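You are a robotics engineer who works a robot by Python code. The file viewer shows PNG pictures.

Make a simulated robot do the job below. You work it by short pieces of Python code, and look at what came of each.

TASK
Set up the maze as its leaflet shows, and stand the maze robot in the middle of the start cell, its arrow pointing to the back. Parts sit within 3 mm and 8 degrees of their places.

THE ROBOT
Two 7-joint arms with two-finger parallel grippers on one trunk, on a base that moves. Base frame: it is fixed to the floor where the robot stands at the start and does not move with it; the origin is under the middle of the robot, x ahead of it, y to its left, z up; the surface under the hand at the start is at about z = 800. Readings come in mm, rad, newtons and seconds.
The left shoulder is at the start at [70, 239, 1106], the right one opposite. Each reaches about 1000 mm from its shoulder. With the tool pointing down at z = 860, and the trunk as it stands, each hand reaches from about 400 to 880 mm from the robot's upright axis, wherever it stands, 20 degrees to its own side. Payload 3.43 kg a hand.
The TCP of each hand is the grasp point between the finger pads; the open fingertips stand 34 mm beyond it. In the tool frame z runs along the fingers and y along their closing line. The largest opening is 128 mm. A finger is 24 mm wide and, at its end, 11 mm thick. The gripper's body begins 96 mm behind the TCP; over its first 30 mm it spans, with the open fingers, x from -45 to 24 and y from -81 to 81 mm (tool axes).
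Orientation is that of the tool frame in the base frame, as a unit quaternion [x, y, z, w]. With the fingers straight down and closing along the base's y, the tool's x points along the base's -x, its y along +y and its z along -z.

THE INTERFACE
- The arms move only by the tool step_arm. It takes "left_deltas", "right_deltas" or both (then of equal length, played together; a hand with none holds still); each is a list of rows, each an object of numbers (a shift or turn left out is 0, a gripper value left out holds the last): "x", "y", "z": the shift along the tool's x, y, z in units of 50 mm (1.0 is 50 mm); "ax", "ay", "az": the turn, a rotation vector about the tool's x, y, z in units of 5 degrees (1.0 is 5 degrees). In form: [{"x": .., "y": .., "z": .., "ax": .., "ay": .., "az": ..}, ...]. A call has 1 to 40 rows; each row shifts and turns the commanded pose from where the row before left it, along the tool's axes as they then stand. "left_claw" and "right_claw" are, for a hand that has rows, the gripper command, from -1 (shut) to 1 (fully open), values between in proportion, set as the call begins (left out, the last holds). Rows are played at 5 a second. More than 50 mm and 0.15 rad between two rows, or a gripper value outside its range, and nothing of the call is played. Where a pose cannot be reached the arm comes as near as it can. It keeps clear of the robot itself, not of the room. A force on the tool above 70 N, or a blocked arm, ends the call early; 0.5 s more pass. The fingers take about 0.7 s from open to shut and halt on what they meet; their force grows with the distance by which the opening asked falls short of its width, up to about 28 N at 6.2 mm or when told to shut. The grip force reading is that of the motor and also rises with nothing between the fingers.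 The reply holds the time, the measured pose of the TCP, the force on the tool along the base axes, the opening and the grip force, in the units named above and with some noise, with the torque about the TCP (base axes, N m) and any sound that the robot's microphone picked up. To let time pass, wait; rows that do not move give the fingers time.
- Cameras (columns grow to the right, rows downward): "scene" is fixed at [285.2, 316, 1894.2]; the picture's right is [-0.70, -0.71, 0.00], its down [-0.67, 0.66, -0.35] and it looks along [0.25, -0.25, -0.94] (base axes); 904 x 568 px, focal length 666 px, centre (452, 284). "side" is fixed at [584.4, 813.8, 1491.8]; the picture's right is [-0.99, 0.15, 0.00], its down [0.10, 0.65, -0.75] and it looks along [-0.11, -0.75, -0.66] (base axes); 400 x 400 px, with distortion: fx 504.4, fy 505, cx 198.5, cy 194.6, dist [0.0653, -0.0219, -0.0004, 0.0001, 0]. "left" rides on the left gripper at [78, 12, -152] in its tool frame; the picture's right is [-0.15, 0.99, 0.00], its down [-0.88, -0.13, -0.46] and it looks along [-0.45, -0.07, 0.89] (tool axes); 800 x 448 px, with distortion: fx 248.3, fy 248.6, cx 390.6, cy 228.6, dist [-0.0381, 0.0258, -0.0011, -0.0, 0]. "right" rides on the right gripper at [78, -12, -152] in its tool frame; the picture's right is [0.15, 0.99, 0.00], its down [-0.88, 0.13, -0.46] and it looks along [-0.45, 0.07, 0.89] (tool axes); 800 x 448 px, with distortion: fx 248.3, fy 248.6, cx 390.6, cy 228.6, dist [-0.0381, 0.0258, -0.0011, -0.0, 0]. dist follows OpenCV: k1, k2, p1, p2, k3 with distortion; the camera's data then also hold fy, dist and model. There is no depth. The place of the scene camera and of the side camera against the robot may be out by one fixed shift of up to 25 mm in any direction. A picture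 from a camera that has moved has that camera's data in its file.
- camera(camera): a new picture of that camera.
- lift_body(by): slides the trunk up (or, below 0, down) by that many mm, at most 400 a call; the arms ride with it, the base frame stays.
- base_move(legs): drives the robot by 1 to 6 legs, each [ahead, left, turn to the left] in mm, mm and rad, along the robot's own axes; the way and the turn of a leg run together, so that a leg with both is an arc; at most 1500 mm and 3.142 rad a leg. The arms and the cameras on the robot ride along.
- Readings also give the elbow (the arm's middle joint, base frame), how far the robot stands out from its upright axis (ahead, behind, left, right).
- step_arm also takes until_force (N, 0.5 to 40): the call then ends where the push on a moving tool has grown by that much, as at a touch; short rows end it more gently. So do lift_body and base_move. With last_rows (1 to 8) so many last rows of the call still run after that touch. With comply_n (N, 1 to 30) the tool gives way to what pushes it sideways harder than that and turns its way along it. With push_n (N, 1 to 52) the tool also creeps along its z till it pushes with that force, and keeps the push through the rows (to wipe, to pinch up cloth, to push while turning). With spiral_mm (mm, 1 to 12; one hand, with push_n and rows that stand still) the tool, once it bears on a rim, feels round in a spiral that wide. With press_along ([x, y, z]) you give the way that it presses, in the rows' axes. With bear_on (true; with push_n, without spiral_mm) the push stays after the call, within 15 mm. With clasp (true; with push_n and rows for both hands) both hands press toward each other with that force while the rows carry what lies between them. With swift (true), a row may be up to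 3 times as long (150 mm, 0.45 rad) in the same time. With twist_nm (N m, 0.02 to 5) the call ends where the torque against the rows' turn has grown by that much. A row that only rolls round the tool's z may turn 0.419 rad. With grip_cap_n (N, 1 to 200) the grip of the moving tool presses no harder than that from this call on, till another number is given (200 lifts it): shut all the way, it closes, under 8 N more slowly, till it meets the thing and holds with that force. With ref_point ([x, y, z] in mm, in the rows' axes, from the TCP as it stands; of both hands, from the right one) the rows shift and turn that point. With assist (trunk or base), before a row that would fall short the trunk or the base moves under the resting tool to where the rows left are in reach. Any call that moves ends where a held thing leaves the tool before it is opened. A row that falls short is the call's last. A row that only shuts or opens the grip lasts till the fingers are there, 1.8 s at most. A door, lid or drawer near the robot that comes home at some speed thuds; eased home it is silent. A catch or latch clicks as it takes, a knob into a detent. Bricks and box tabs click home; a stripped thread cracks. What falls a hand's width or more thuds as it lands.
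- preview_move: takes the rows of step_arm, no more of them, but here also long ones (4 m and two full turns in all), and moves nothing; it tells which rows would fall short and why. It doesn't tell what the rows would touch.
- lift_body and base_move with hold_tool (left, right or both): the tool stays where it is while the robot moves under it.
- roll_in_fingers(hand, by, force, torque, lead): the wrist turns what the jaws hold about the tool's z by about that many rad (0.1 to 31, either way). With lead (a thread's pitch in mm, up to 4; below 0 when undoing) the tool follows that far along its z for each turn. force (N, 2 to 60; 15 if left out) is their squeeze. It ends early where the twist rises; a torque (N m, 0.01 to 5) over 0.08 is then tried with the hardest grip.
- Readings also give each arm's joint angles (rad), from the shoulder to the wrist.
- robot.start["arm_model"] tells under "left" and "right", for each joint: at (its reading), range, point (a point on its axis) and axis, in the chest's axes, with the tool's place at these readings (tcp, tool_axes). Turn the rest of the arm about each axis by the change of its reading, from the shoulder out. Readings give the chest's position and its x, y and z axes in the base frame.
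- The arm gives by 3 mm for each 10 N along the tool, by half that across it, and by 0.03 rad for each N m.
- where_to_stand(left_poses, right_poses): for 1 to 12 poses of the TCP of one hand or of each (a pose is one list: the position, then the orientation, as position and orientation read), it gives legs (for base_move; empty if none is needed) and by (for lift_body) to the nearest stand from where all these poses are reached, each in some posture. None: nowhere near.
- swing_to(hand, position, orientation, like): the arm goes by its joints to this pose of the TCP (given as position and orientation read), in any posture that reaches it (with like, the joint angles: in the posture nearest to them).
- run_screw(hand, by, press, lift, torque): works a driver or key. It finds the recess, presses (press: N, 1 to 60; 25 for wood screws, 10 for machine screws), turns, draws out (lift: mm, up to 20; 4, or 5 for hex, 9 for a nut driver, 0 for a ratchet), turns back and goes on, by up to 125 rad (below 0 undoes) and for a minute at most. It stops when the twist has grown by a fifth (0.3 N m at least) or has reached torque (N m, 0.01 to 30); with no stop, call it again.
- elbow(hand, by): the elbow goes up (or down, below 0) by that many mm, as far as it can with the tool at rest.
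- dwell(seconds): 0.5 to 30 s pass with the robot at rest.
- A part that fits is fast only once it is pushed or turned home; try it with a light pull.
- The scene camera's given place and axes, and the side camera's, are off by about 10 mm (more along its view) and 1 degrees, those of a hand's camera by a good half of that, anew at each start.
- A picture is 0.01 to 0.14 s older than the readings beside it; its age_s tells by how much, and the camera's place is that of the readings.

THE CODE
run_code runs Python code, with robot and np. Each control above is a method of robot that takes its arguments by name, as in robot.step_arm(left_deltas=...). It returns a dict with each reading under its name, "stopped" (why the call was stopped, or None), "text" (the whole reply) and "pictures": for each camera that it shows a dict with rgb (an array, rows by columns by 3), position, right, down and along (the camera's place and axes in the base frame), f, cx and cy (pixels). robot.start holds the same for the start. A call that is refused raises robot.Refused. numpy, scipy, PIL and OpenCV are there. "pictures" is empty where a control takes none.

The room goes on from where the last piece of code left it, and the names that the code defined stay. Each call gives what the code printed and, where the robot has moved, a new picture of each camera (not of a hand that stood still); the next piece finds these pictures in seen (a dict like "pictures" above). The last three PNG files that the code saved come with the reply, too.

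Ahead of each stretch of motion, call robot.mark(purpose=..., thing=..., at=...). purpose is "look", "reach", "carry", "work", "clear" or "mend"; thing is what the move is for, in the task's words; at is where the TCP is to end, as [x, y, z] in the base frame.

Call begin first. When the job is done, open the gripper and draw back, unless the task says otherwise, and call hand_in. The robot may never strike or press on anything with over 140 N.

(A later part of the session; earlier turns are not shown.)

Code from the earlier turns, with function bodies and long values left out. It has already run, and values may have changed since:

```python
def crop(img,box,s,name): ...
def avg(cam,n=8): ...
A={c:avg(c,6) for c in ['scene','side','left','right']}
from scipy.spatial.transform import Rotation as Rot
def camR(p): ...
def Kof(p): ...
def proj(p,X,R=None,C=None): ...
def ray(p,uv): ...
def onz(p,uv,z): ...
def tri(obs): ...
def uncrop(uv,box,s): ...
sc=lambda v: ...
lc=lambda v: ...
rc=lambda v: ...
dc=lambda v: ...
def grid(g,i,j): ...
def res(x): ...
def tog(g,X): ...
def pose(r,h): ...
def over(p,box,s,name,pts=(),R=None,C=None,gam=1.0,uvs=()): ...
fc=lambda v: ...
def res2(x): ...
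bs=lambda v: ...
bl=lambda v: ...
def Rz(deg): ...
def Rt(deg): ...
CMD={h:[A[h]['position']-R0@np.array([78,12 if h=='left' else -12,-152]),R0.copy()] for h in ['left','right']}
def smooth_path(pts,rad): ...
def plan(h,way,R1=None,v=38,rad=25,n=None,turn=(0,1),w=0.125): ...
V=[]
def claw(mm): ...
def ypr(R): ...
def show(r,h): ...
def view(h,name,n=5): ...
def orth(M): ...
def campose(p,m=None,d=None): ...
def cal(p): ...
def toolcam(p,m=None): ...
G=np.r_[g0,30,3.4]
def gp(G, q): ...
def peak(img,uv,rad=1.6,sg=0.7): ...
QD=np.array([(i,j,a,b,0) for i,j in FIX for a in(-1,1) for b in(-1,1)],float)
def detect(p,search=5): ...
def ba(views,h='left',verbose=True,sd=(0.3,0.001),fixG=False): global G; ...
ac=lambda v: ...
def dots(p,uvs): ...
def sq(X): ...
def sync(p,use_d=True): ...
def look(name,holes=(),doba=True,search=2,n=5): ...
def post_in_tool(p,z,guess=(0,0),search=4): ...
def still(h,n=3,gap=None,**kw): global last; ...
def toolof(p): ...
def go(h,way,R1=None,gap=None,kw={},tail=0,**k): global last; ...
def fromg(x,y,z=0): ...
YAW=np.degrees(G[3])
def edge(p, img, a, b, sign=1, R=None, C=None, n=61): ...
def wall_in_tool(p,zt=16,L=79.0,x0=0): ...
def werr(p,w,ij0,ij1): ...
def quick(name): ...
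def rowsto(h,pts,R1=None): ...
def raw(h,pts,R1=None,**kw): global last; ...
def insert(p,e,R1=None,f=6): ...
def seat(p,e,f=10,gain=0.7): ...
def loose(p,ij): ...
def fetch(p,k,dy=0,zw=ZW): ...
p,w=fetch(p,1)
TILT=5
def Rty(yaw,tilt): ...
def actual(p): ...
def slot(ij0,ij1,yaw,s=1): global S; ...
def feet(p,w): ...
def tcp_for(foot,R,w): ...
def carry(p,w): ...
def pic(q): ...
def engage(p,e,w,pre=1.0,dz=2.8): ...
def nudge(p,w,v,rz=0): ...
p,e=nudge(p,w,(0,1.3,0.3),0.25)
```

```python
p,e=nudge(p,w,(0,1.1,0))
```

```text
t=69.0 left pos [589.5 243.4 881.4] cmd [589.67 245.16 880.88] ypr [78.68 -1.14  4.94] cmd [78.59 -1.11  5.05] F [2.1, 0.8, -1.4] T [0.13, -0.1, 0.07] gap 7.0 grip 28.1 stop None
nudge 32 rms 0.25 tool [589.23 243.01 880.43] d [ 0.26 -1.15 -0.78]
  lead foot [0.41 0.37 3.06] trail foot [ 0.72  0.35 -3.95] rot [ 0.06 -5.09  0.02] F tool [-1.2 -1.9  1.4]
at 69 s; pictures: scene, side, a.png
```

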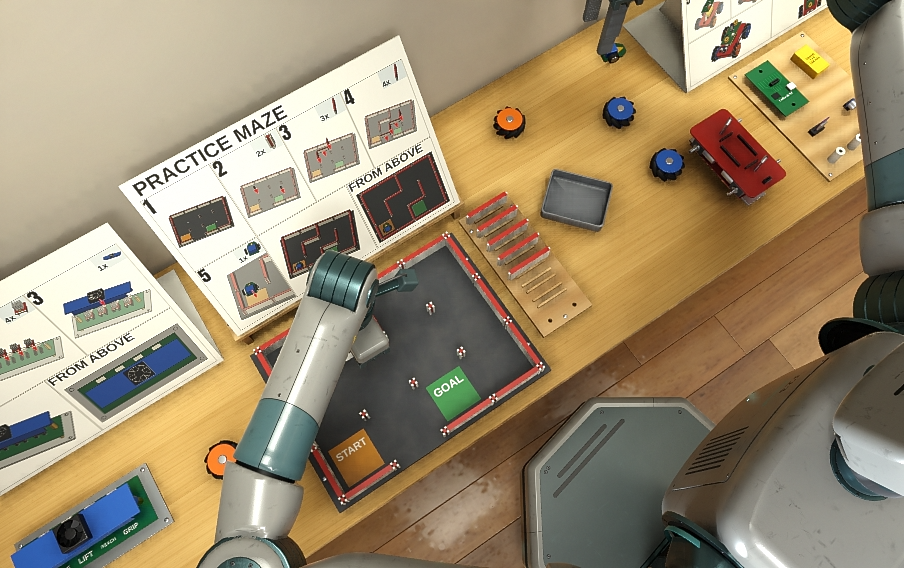

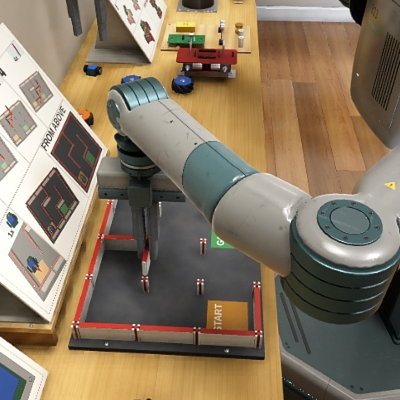

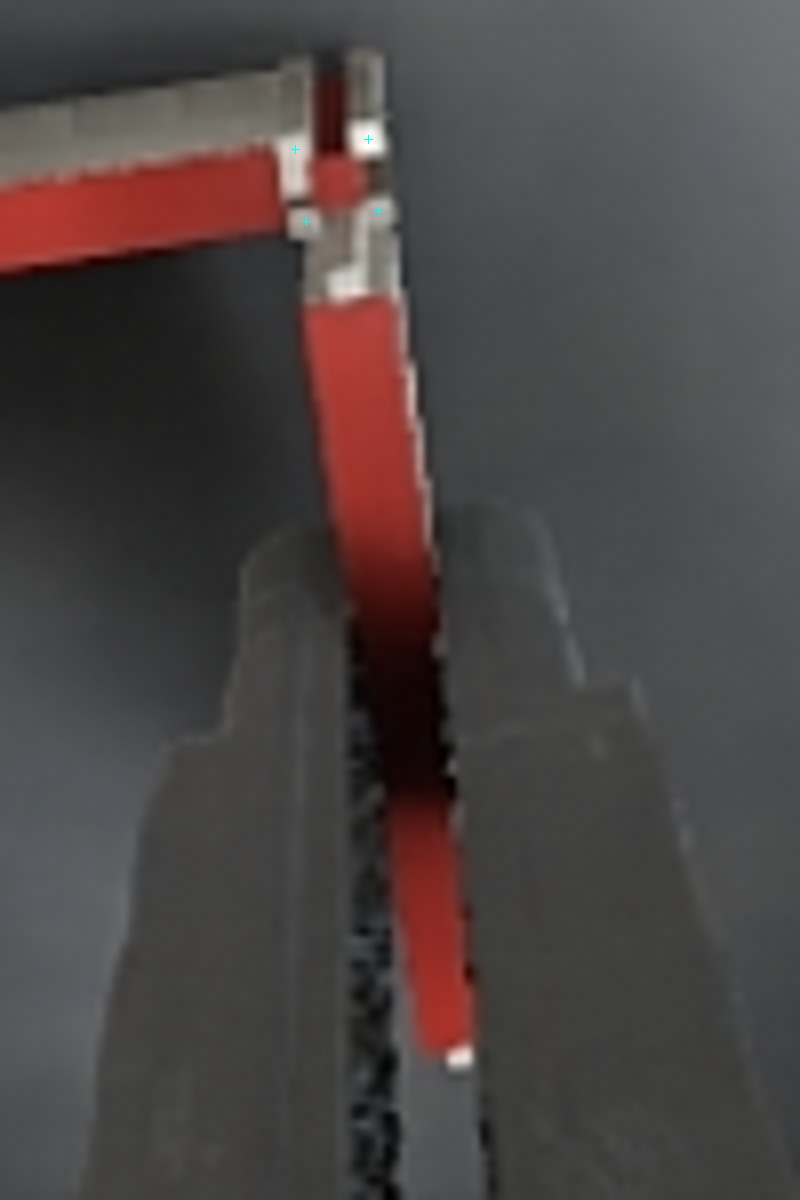

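```python
def rawp(h,poses,**kw):
    global last
    p,R=CMD[h]; rows=[]
    for q,Rn in poses:
        d=R.T@(q-p)/50; a=np.degrees(Rot.from_matrix(R.T@Rn).as_rotvec())/5
        rows.append(dict(x=float(d[0]),y=float(d[1]),z=float(d[2]),ax=float(a[0]),ay=float(a[1]),az=float(a[2]))); p,R=q,Rn
    r=robot.step_arm(**{h+'_deltas':rows},**kw); CMD[h]=[p,R]; last=r; show(r,h)
    for l in r['text'].split('\n'):
        if not l.startswith(('clock','left_','right_','trunk','robot x','stands out','chest','left joints','right joints','stopped')): print('   >>',l)
    return r
def level_seat(p,e,w,pre=1.2,f=8,ty=0):
    sync(p); c,Rc=CMD['left']; s=S['s']; l=e[0].copy(); rv=Rot.from_matrix(S['R'].T@Rc).as_rotvec(); Ft=S['R'].T@np.array(last['left_contact_force'])
    y=l[1]*0.3+np.clip(Ft[1]*0.15,-0.6,0.6); xe=l[0]*0.5+np.clip(Ft[0]*0.35,-1.5,1.5); poses=[]
    rz=np.array([0,0,-s*ty/79])
    for u,z in [(0.25,0.3),(0.5,0.6),(0.7,0.9),(0.87,1.5),(1,3)]:
        k=min(1,u*2.5); R=S['R']@Rot.from_rotvec(rv*[1-k,1-u,1-k]+rz*k).as_matrix()
        poses.append((tcp_for([l[0]+s*pre*k,l[1]+(y-l[1])*k,l[2]+z],R,w),R))
    for k,z in [(0.4,10),(0.8,15),(1,20),(1,25),(1,29),(1,31.5),(1,33.5),(1,33.5)]:
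        poses.append((tcp_for([(l[0]+s*pre)*(1-k)+xe*k,y,z],R,w),R))
    rawp('left',poses,until_force=f); q=quick('seat'); wall_in_tool(q,w[2],x0=w[0]); e=feet(q,w); pic(q); return q,e
p,e=level_seat(p,e,w,ty=0.15)
```

```text
t=72.2 left pos [590.4 246.9 852.2] cmd [590.64 247.41 846.58] ypr [78.39 -0.13 -0.34] cmd [78.59  0.   -0.  ] F [0.4, 0.2, 0.7] T [-0.01, 0.02, 0.01] gap 7.0 grip 27.9 stop stopped in row 13 (left hand): the force on the tool changed by as much as was asked; the commanded pose now lies on the row's line, as far along as the tool got
seat 28 rms 0.28 tool [590.02 246.76 850.67] d [ 0.04 -0.01 -0.47]
wall in tool: ends at zt 40.56 -38.57; for L: x 1.13 z 13.32; y near -4.21 3.88 far -4.19
  lead foot [ 0.57  0.34 29.38] trail foot [ 0.57  0.3  29.43] rot [0.07 0.03 0.03] F tool [-0.28 -0.35 -0.7 ]
at 72 s; pictures: scene, left, side, a.png
```

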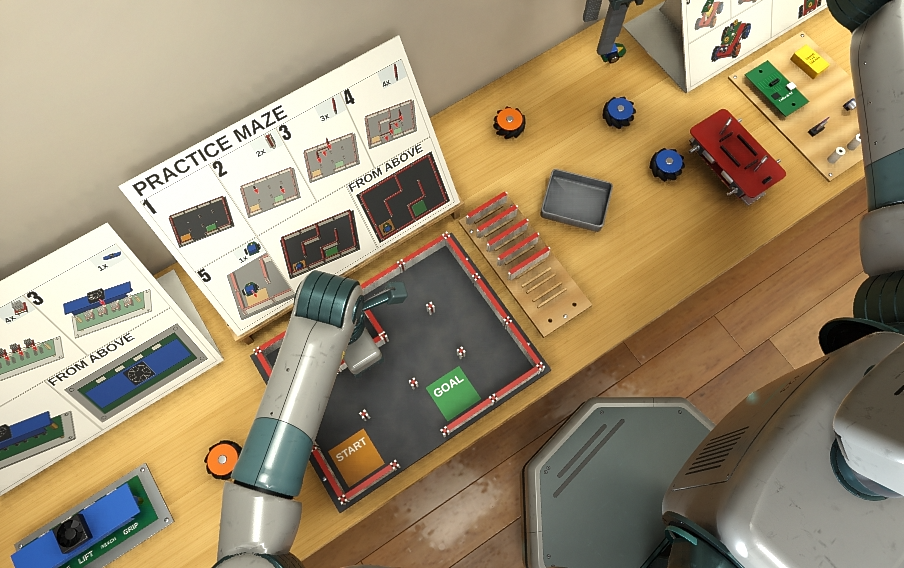

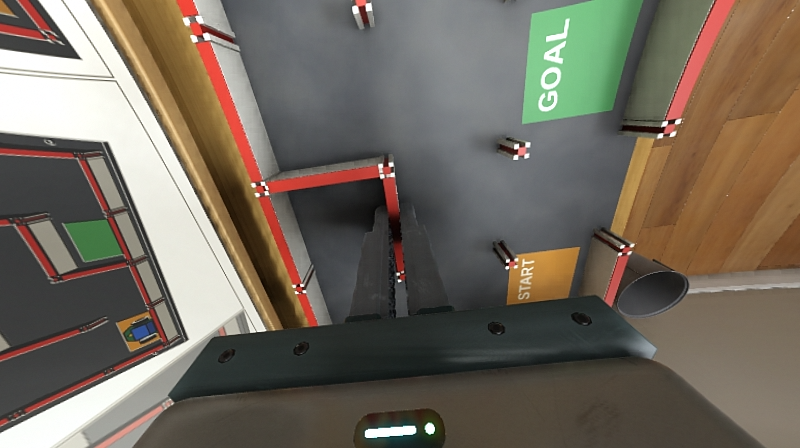

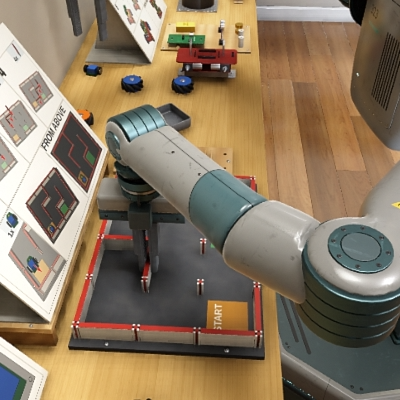

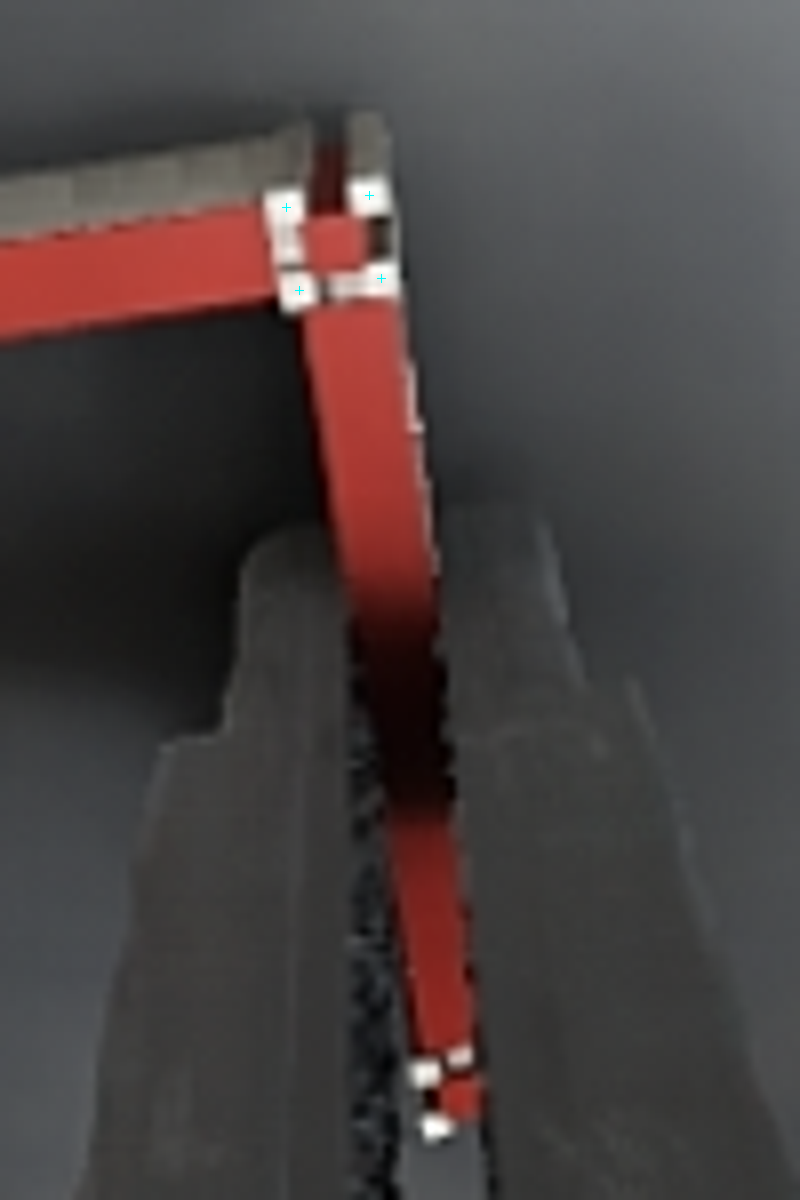

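```python
def carry(p,w):
    sync(p); c=CMD['left'][0]; s=S['s']; R1=Rty(S['yaw'],s*TILT); T=tcp_for([-s*5.5,0,2.8],R1,w); T0=tcp_for([-s*15,0,-1],R1,w); E=tcp_for([0,0,30],S['R'],w)
    robot.mark(purpose='carry',thing='wall',at=list(E))
    global last
    rows,en=plan('left',[[c[0],c[1],916],[T0[0],T0[1],916],T0,T],R1,v=32,rad=18,turn=(0.17,0.85))
    r=robot.step_arm(left_deltas=rows+[{'x':0.}]*2); CMD['left']=en; last=r; show(r,'left'); assert r['stopped'] is None
    q=quick('over'); wall_in_tool(q,w[2],x0=w[0]); e=feet(q,w); pic(q); return q,e
p,w=fetch(p,2); w[1]=-0.18
slot((1,1),(1,2),YAW); p,e=carry(p,w)
```

```text
t=72.8 left pos [589.9 246.9 852.3] cmd [590.02 246.76 850.39] ypr [78.39 -0.13 -0.34] cmd [78.45 -0.06 -0.05] F [0.6, -0.7, 0.5] T [0.0, 0.01, 0.0] gap 19.7 grip 0.0 stop None
t=76.1 left pos [502.6 -56.1 879.5] cmd [503.03 -56.57 879.5 ] ypr [78.55 -0.31 -0.19] cmd [78.48  0.   -0.  ] F [0.6, 0.2, -0.8] T [-0.01, -0.01, -0.03] gap 19.7 grip 0.1 stop None
overW2 12 rms 0.11 tool [502.37 -56.33 879.38] d [-0.04 -0.36 -0.03]
off [-0.7   0.1  42.19]
t=77.0 left pos [502.4 -56.7 851.2] cmd [502.93 -56.53 851.5 ] ypr [78.39  0.14  0.18] cmd [78.48  0.   -0.  ] F [-0.2, -0.2, -0.3] T [0.0, -0.02, 0.02] gap 19.7 grip 0.1 stop None
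t=77.9 left pos [502.5 -56.7 851.2] cmd [502.93 -56.53 851.5 ] ypr [78.39  0.14  0.18] cmd [78.48  0.   -0.  ] F [-0.6, 0.0, 0.2] T [0.03, 0.01, 0.0] gap 6.9 grip 27.8 stop None
wall in tool: ends at zt 39.77 -39.29; for L: x 0.30 z 14.02; y near -4.12 3.81 far -4.22
t=82.8 left pos [557.8 300.5 879.2] cmd [557.31 299.09 881.01] ypr [-11.19  -4.98  -0.95] cmd [-11.56  -4.9   -1.  ] F [-0.3, -0.4, -1.2] T [-0.03, 0.01, 0.0] gap 6.9 grip 28.3 stop None
over 52 rms 0.50 tool [556.84 299.98 880.17] d [-0.5  -0.12  0.99]
wall in tool: ends at zt 39.77 -39.23; for L: x 0.27 z 14.02; y near -4.20 3.89 far -4.13
  lead foot [-4.79  0.71  3.59] trail foot [-4.5   1.27 -3.18] rot [-0.27 -4.91 -0.42] F tool [ 0.21 -0.45  1.2 ]
at 83 s; pictures: scene, left, side, b.png, a.png
```

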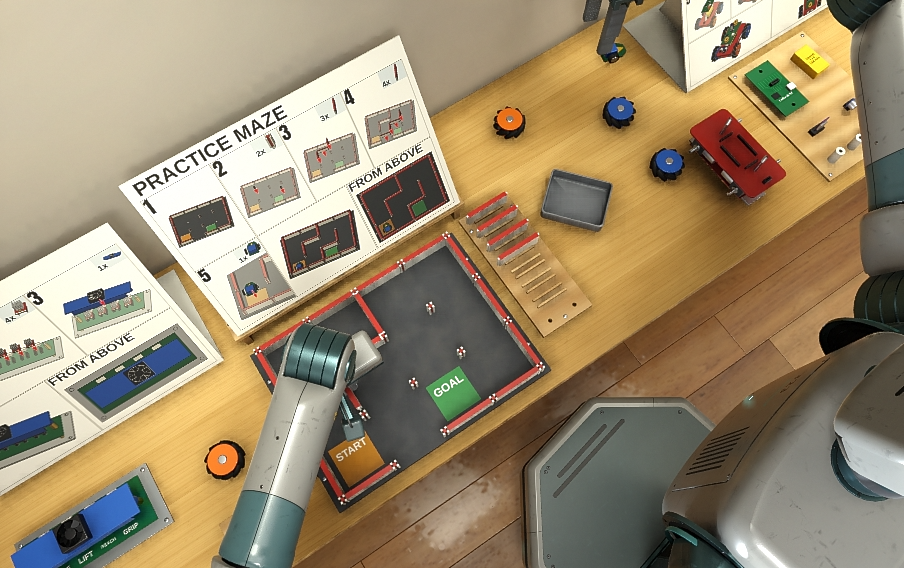

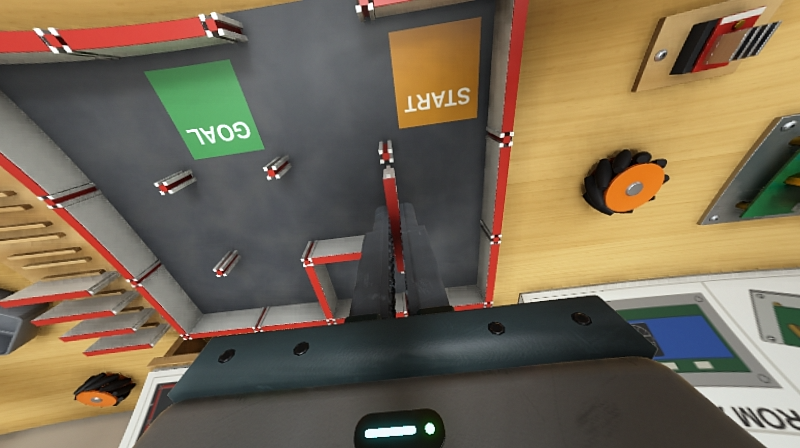

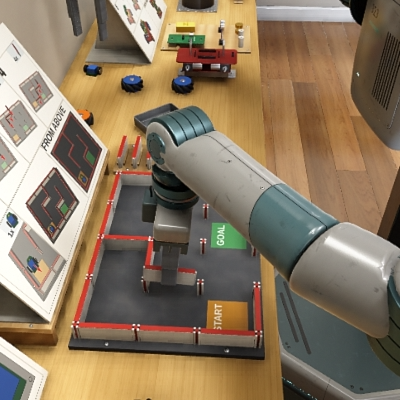

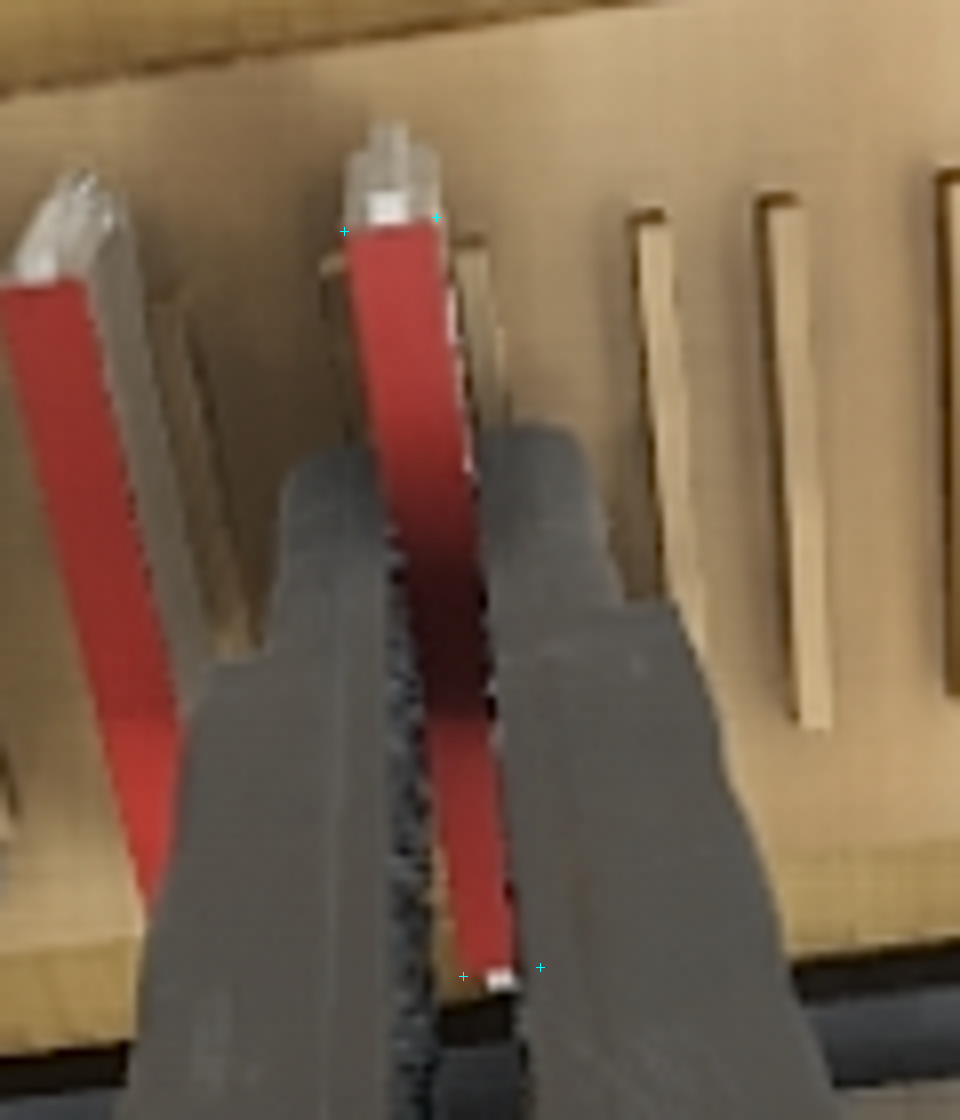

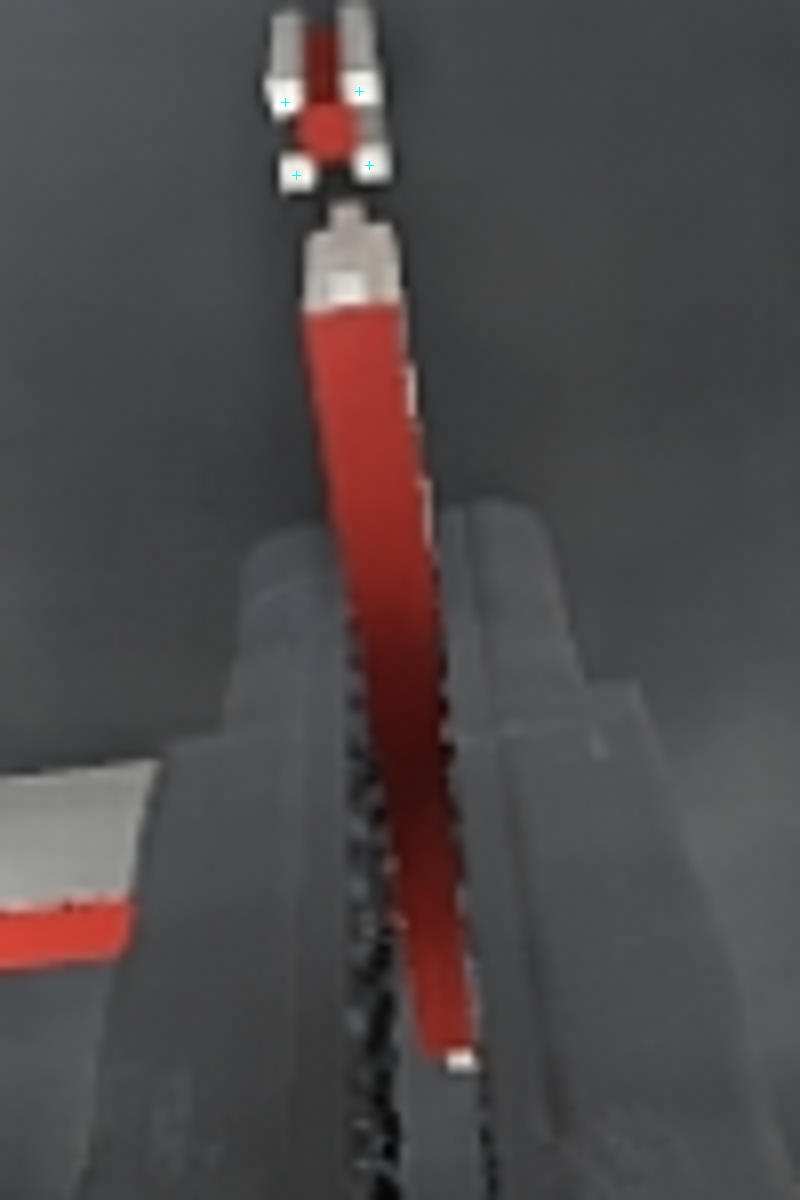

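```python
def engage(p,e,w,pre=0.7,gy=0.85):
    sync(p); c,Rc=CMD['left']; s=S['s']; l=e[0]; dx=s*pre-l[0]; dy=-l[1]*gy; z=max(0,2.6-l[2]); rv=Rot.from_matrix(S['R'].T@Rc).as_rotvec(); poses=[]
    for a,b in [(0.15,0.7),(0.38,1),(0.7,1),(1,1),(1,1)]:
        R=S['R']@Rot.from_rotvec(rv*[1,1,1-0.7*b]).as_matrix(); poses.append((tcp_for(l+[dx*a,dy*b,z*b],R,w),R))
    rawp('left',poses); q=quick('eng'); e=feet(q,w); pic(q); return q,e
robot.mark(purpose='work',thing='wall',at=list(tcp_for([0,0,30],S['R'],w)))
p,e=engage(p,e,w)
```

```text
t=84.6 left pos [550.8 300.3 882.3] cmd [551.3  300.29 880.17] ypr [-11.67  -5.39  -1.36] cmd [-11.42  -4.87  -0.72] F [0.1, 0.8, -0.5] T [-0.04, -0.03, -0.01] gap 6.9 grip 28.0 stop None
eng 44 rms 0.48 tool [551.19 300.27 882.43] d [0.31 0.36 0.12]
  lead foot [ 0.55 -0.05  1.52] trail foot [ 0.88 -0.18 -5.68] rot [ 0.06 -5.23  0.1 ] F tool [0.06 0.8  0.5 ]
at 85 s; pictures: scene, left, side, a.png
```

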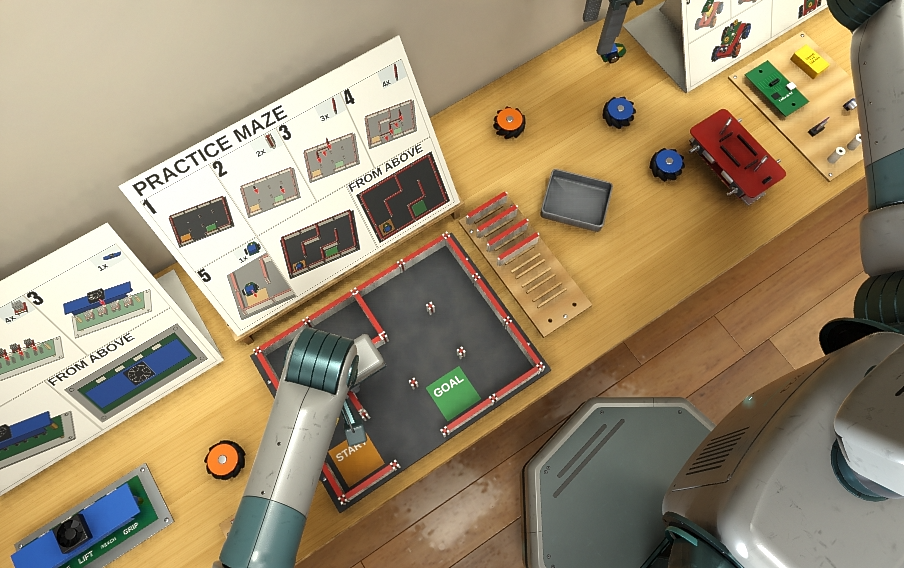

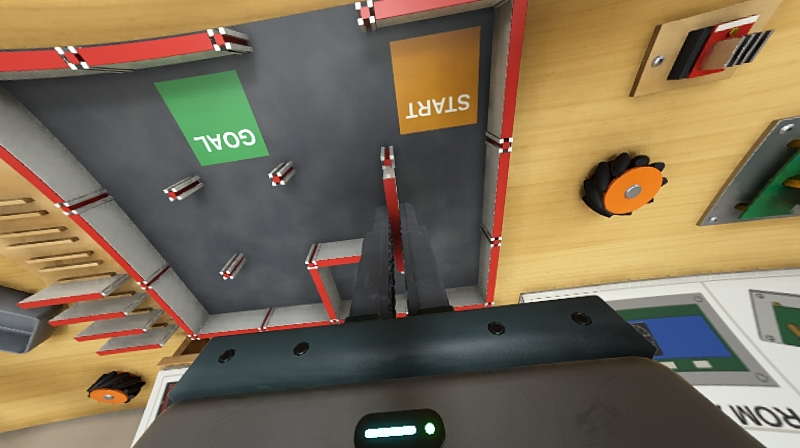

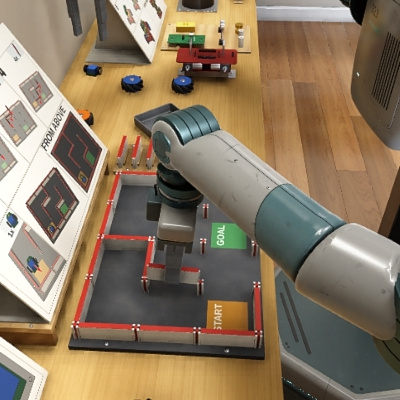

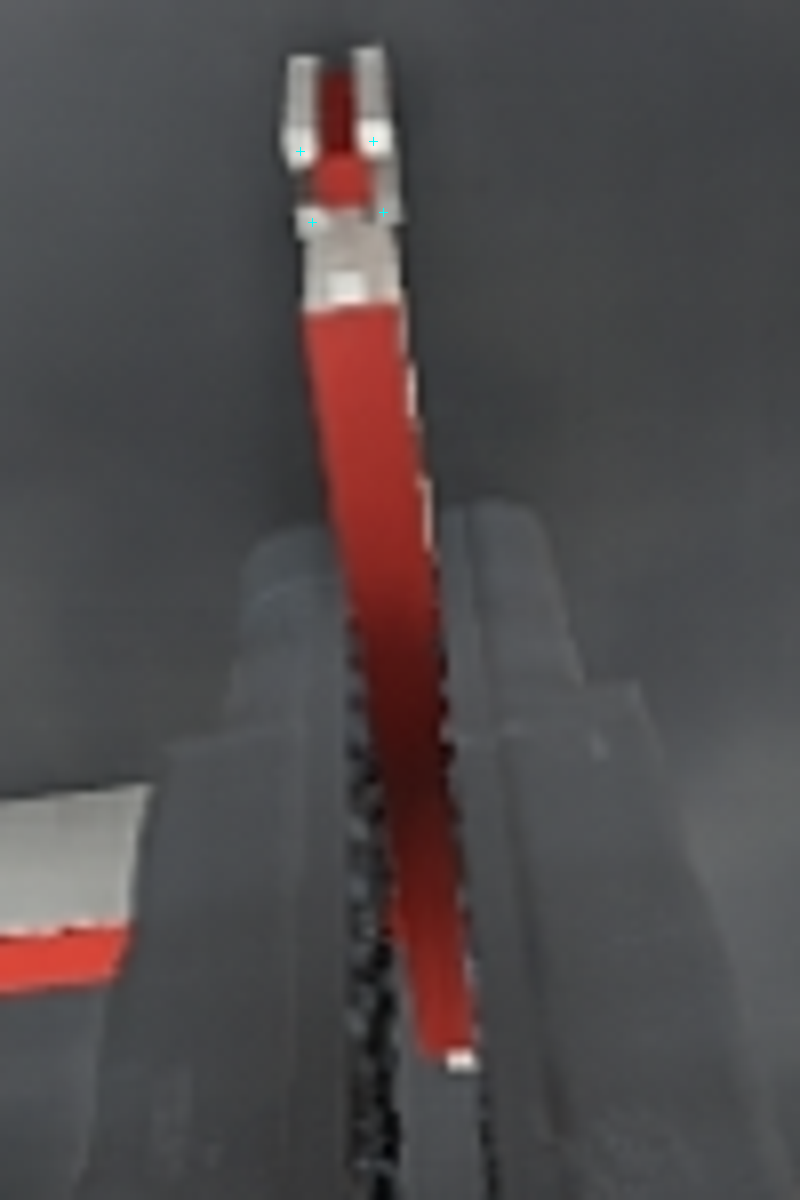

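```python
def deepen(e): 
    e=[e[0].copy(),e[1].copy()]; e[0][2]=max(e[0][2],3.0); return e
p,e=level_seat(p,deepen(e),w,pre=1.5)
```

```text
t=87.8 left pos [555.4 299.3 851.1] cmd [555.5  299.56 847.01] ypr [-11.59  -0.11  -0.01] cmd [-11.52   0.    -0.  ] F [0.3, 0.1, 2.4] T [-0.01, 0.08, 0.03] gap 6.9 grip 28.0 stop stopped in row 13 (left hand): the force on the tool changed by as much as was asked; the commanded pose now lies on the row's line, as far along as the tool got
seat 36 rms 0.32 tool [555.73 299.34 850.82] d [ 0.45  0.26 -0.99]
wall in tool: ends at zt 39.78 -39.20; for L: x 0.27 z 14.06; y near -4.18 3.92 far -4.11
  lead foot [-0.17  0.12 29.87] trail foot [-0.17 -0.08 29.51] rot [-0.12 -0.26  0.14] F tool [-0.27  0.16 -2.4 ]
at 88 s; pictures: scene, left, side, a.png
```

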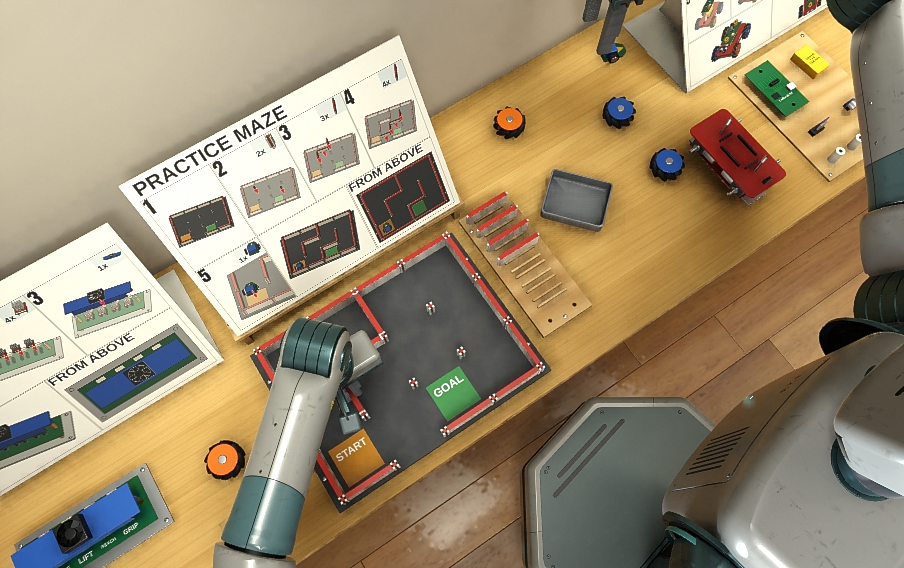

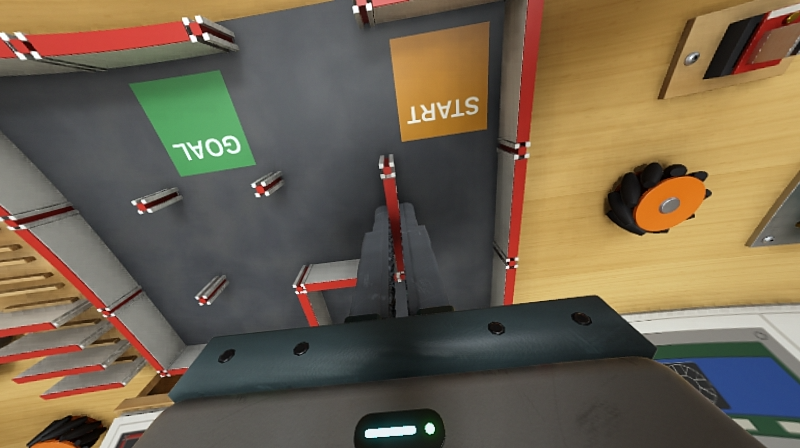

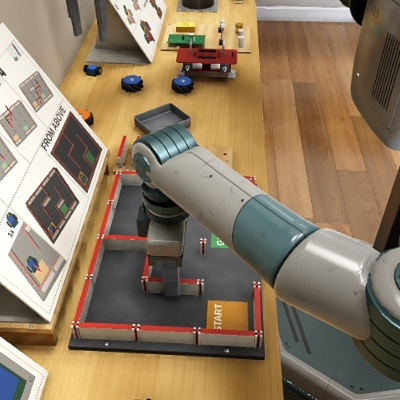

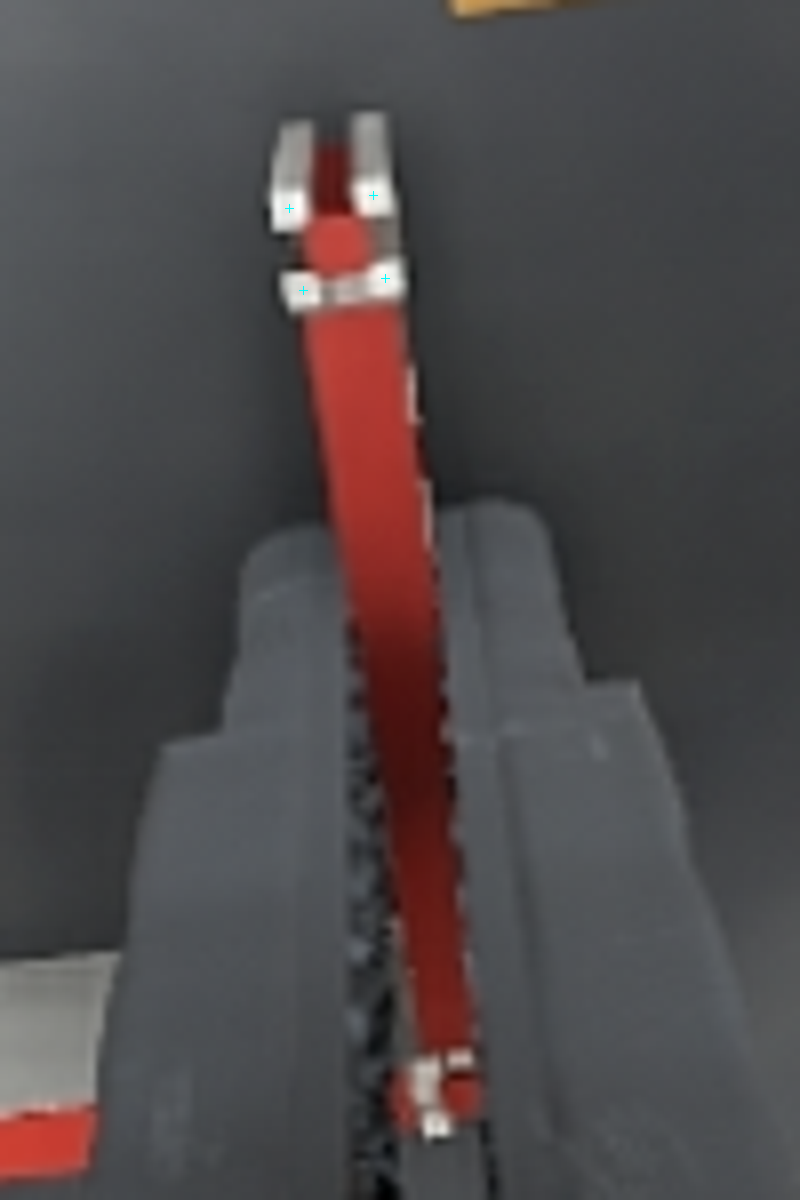

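```python
pcur=p
for q in V:
    if q['h']=='left' and 'd' in q and q['name'] in('over','eng','seat','nudge','over1b','in1','in1b','seat1','overH12'): print(q['name'],end=' '); loose(q,(3,1))
byname=lambda n:[v for v in V if v['name']==n][-1]
a=tri([(cal(byname('overW0')),(180,293)),(cal(byname('gripW0')),(155,318)),(cal(byname('over1')),(186,316)),(cal(byname('seat1')),(152,347))]); print(a,tog(G,a))
print(tog(G,[799.2,-75.5,1116.4]),tog(G,[654.5,-46.3,854.4]))
tc=toolcam(A['left'])
for uv in [(214,337),(597,296),(170,398),(655,355)]:
    v=ray(tc,uv); print(tc['position']+v*(24-tc['position'][0])/v[0])
```

```text
overH12 post (3, 1) off [0.11 0.19 0.  ] turn -0.3 a 3.36
over1b post (3, 1) not seen
in1 post (3, 1) not seen
in1b post (3, 1) off [0.12 0.15 0.  ] turn 3.3 a 3.34
seat1 post (3, 1) not seen
over post (3, 1) not seen
eng post (3, 1) not seen
nudge post (3, 1) not seen
nudge post (3, 1) not seen
seat post (3, 1) not seen
over post (3, 1) off [-0.22 -0.33  0.  ] turn 0.0 a 3.47
eng post (3, 1) off [-0.39 -0.28  0.  ] turn -0.2 a 3.52
seat post (3, 1) off [-0.03  0.72  0.  ] turn -0.3 a 3.48
[652.74 -44.13 857.01] [ 298.71 -406.91   19.83]
[ 448.48 -408.4   279.22] [ 300.86 -408.69   17.22]
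[ 24.   -61.07 -95.88]
[ 24.    62.31 -96.13]
[  24.    -60.2  -114.83]
[  24.     60.73 -115.35]
at 88 s; pictures: none, as the robot has not moved
```

```python
p,w=fetch(pcur,3); w[1]=-0.18
slot((3,1),(3,2),YAW,s=-1); p,e=carry(p,w); loose(p,(3,1))
```

```text
t=88.3 left pos [555.3 298.9 849.5] cmd [555.73 299.34 849.86] ypr [-11.59   0.    -0.  ] cmd [-11.66  -0.28   0.06] F [0.2, 0.2, 0.3] T [-0.03, -0.02, -0.02] gap 20.0 grip 0.0 stop None
t=93.1 left pos [533.1 -63.4 881.4] cmd [533.26 -62.73 879.5 ] ypr [78.88  0.15  0.18] cmd [78.48  0.   -0.  ] F [0.0, 0.6, 0.0] T [0.0, -0.01, -0.03] gap 20.0 grip 0.0 stop None
overW3 16 rms 0.10 tool [533.08 -64.06 881.26] d [ 0.03 -0.33 -0.37]
off [ 0.09 -1.34 44.08]
t=94.3 left pos [531.1 -61.4 851.5] cmd [533.24 -62.93 851.5 ] ypr [78.23  0.06  0.25] cmd [78.48  0.    0.  ] F [-0.6, 0.4, -0.1] T [0.0, 0.0, -0.01] gap 20.0 grip 0.0 stop None
t=95.4 left pos [533.3 -60.4 851.7] cmd [533.24 -62.93 851.5 ] ypr [78.39 -0.14 -0.18] cmd [78.48  0.    0.  ] F [1.7, -1.9, -0.2] T [-0.06, -0.05, 0.04] gap 6.8 grip 27.8 stop None
wall in tool: ends at zt 40.99 -38.28; for L: x 1.64 z 14.10; y near -4.18 3.81 far -4.20
t=100.1 left pos [521.  122.8 879.8] cmd [519.65 123.36 880.92] ypr [-11.53   5.09   0.98] cmd [-11.56   4.9    1.  ] F [-0.4, -0.3, 0.4] T [-0.01, 0.04, 0.02] gap 6.8 grip 27.9 stop None
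over 32 rms 0.24 tool [520.67 122.31 879.99] d [0.38 0.14 0.33]
wall in tool: ends at zt 41.04 -37.93; for L: x 1.52 z 14.18; y near -4.14 3.88 far -4.20
  lead foot [ 4.5  -0.87  3.89] trail foot [ 4.17 -0.71 -3.36] rot [-0.04  5.26  0.12] F tool [ 0.33 -0.37 -0.4 ]
post (3, 1) off [-0.08  0.08  0.  ] turn 1.0 a 3.79
at 100 s; pictures: scene, left, side, b.png, a.png
```

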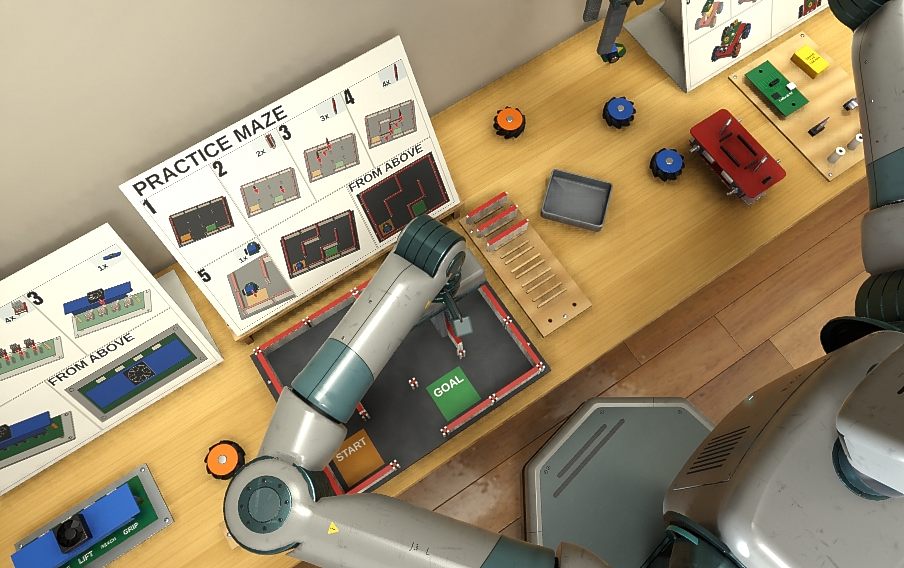

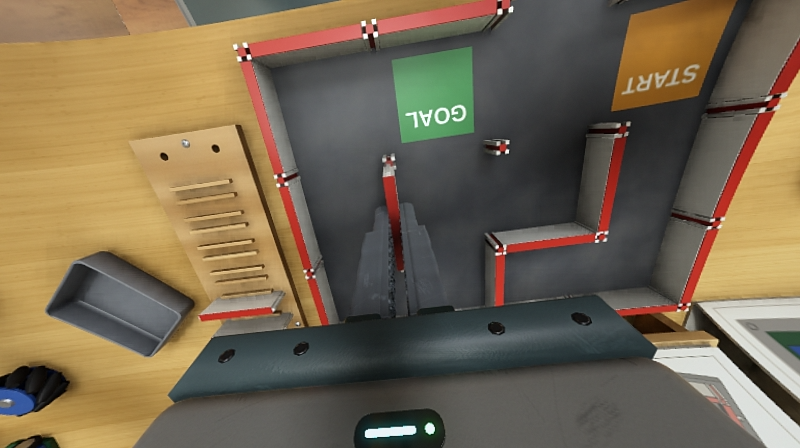

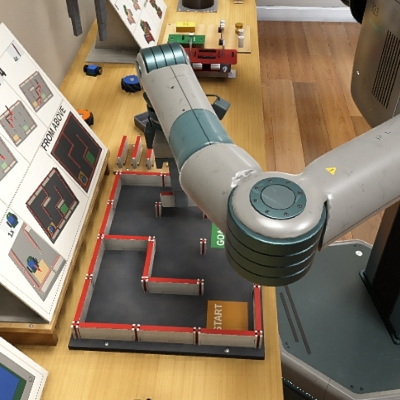

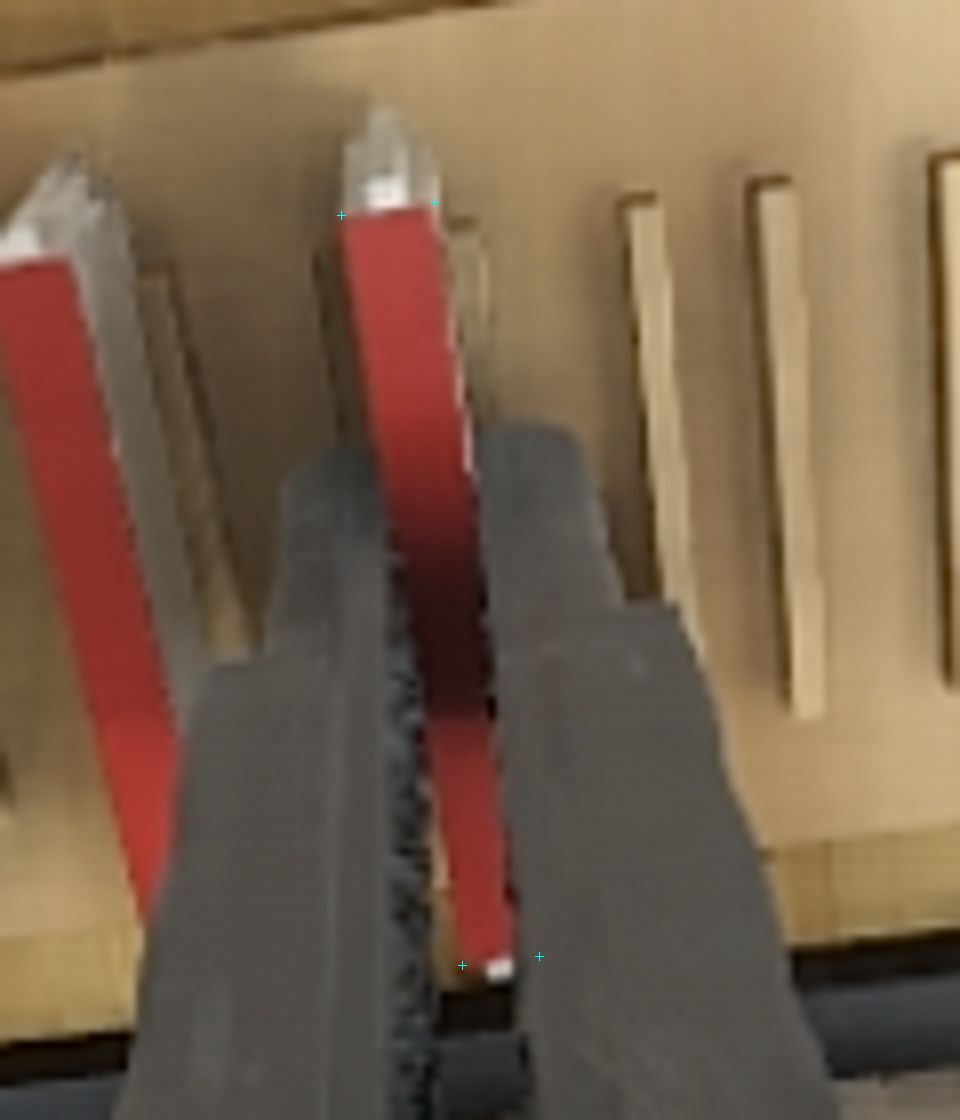

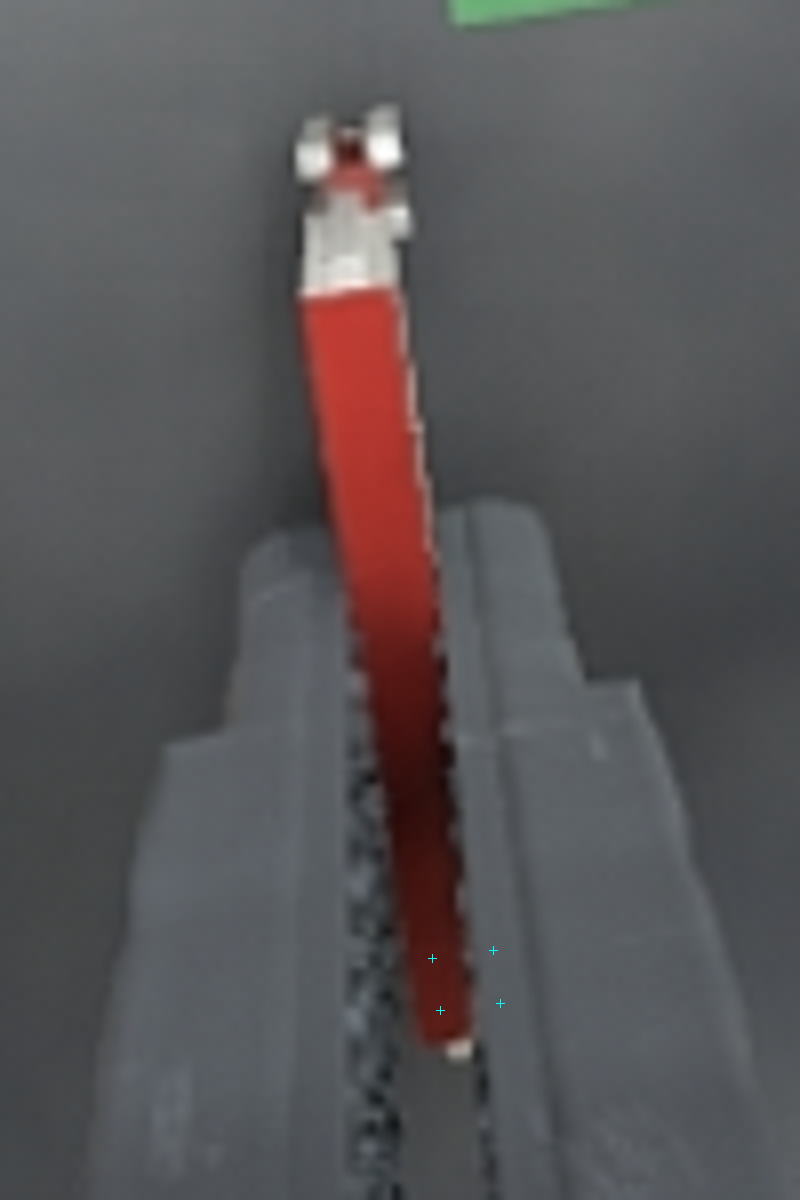

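```python
w[0]=1.55
robot.mark(purpose='work',thing='wall',at=list(tcp_for([0,0,30],S['R'],w)))
p,e=engage(p,e,w)
```

```text
t=101.2 left pos [525.3 123.5 879.5] cmd [525.82 121.96 880.  ] ypr [-11.76   5.31   1.01] cmd [-11.6    5.15   1.09] F [-3.0, -1.1, 0.1] T [-0.04, 0.15, -0.04] gap 6.8 grip 28.0 stop None
eng 36 rms 0.32 tool [525.16 122.78 879.53] d [-0.11  0.06 -0.05]
  lead foot [0.28 0.4  4.48] trail foot [-0.08  0.7  -3.05] rot [-0.    5.47  0.21] F tool [ 2.72 -1.68 -0.1 ]
at 101 s; pictures: scene, left, side, a.png
```

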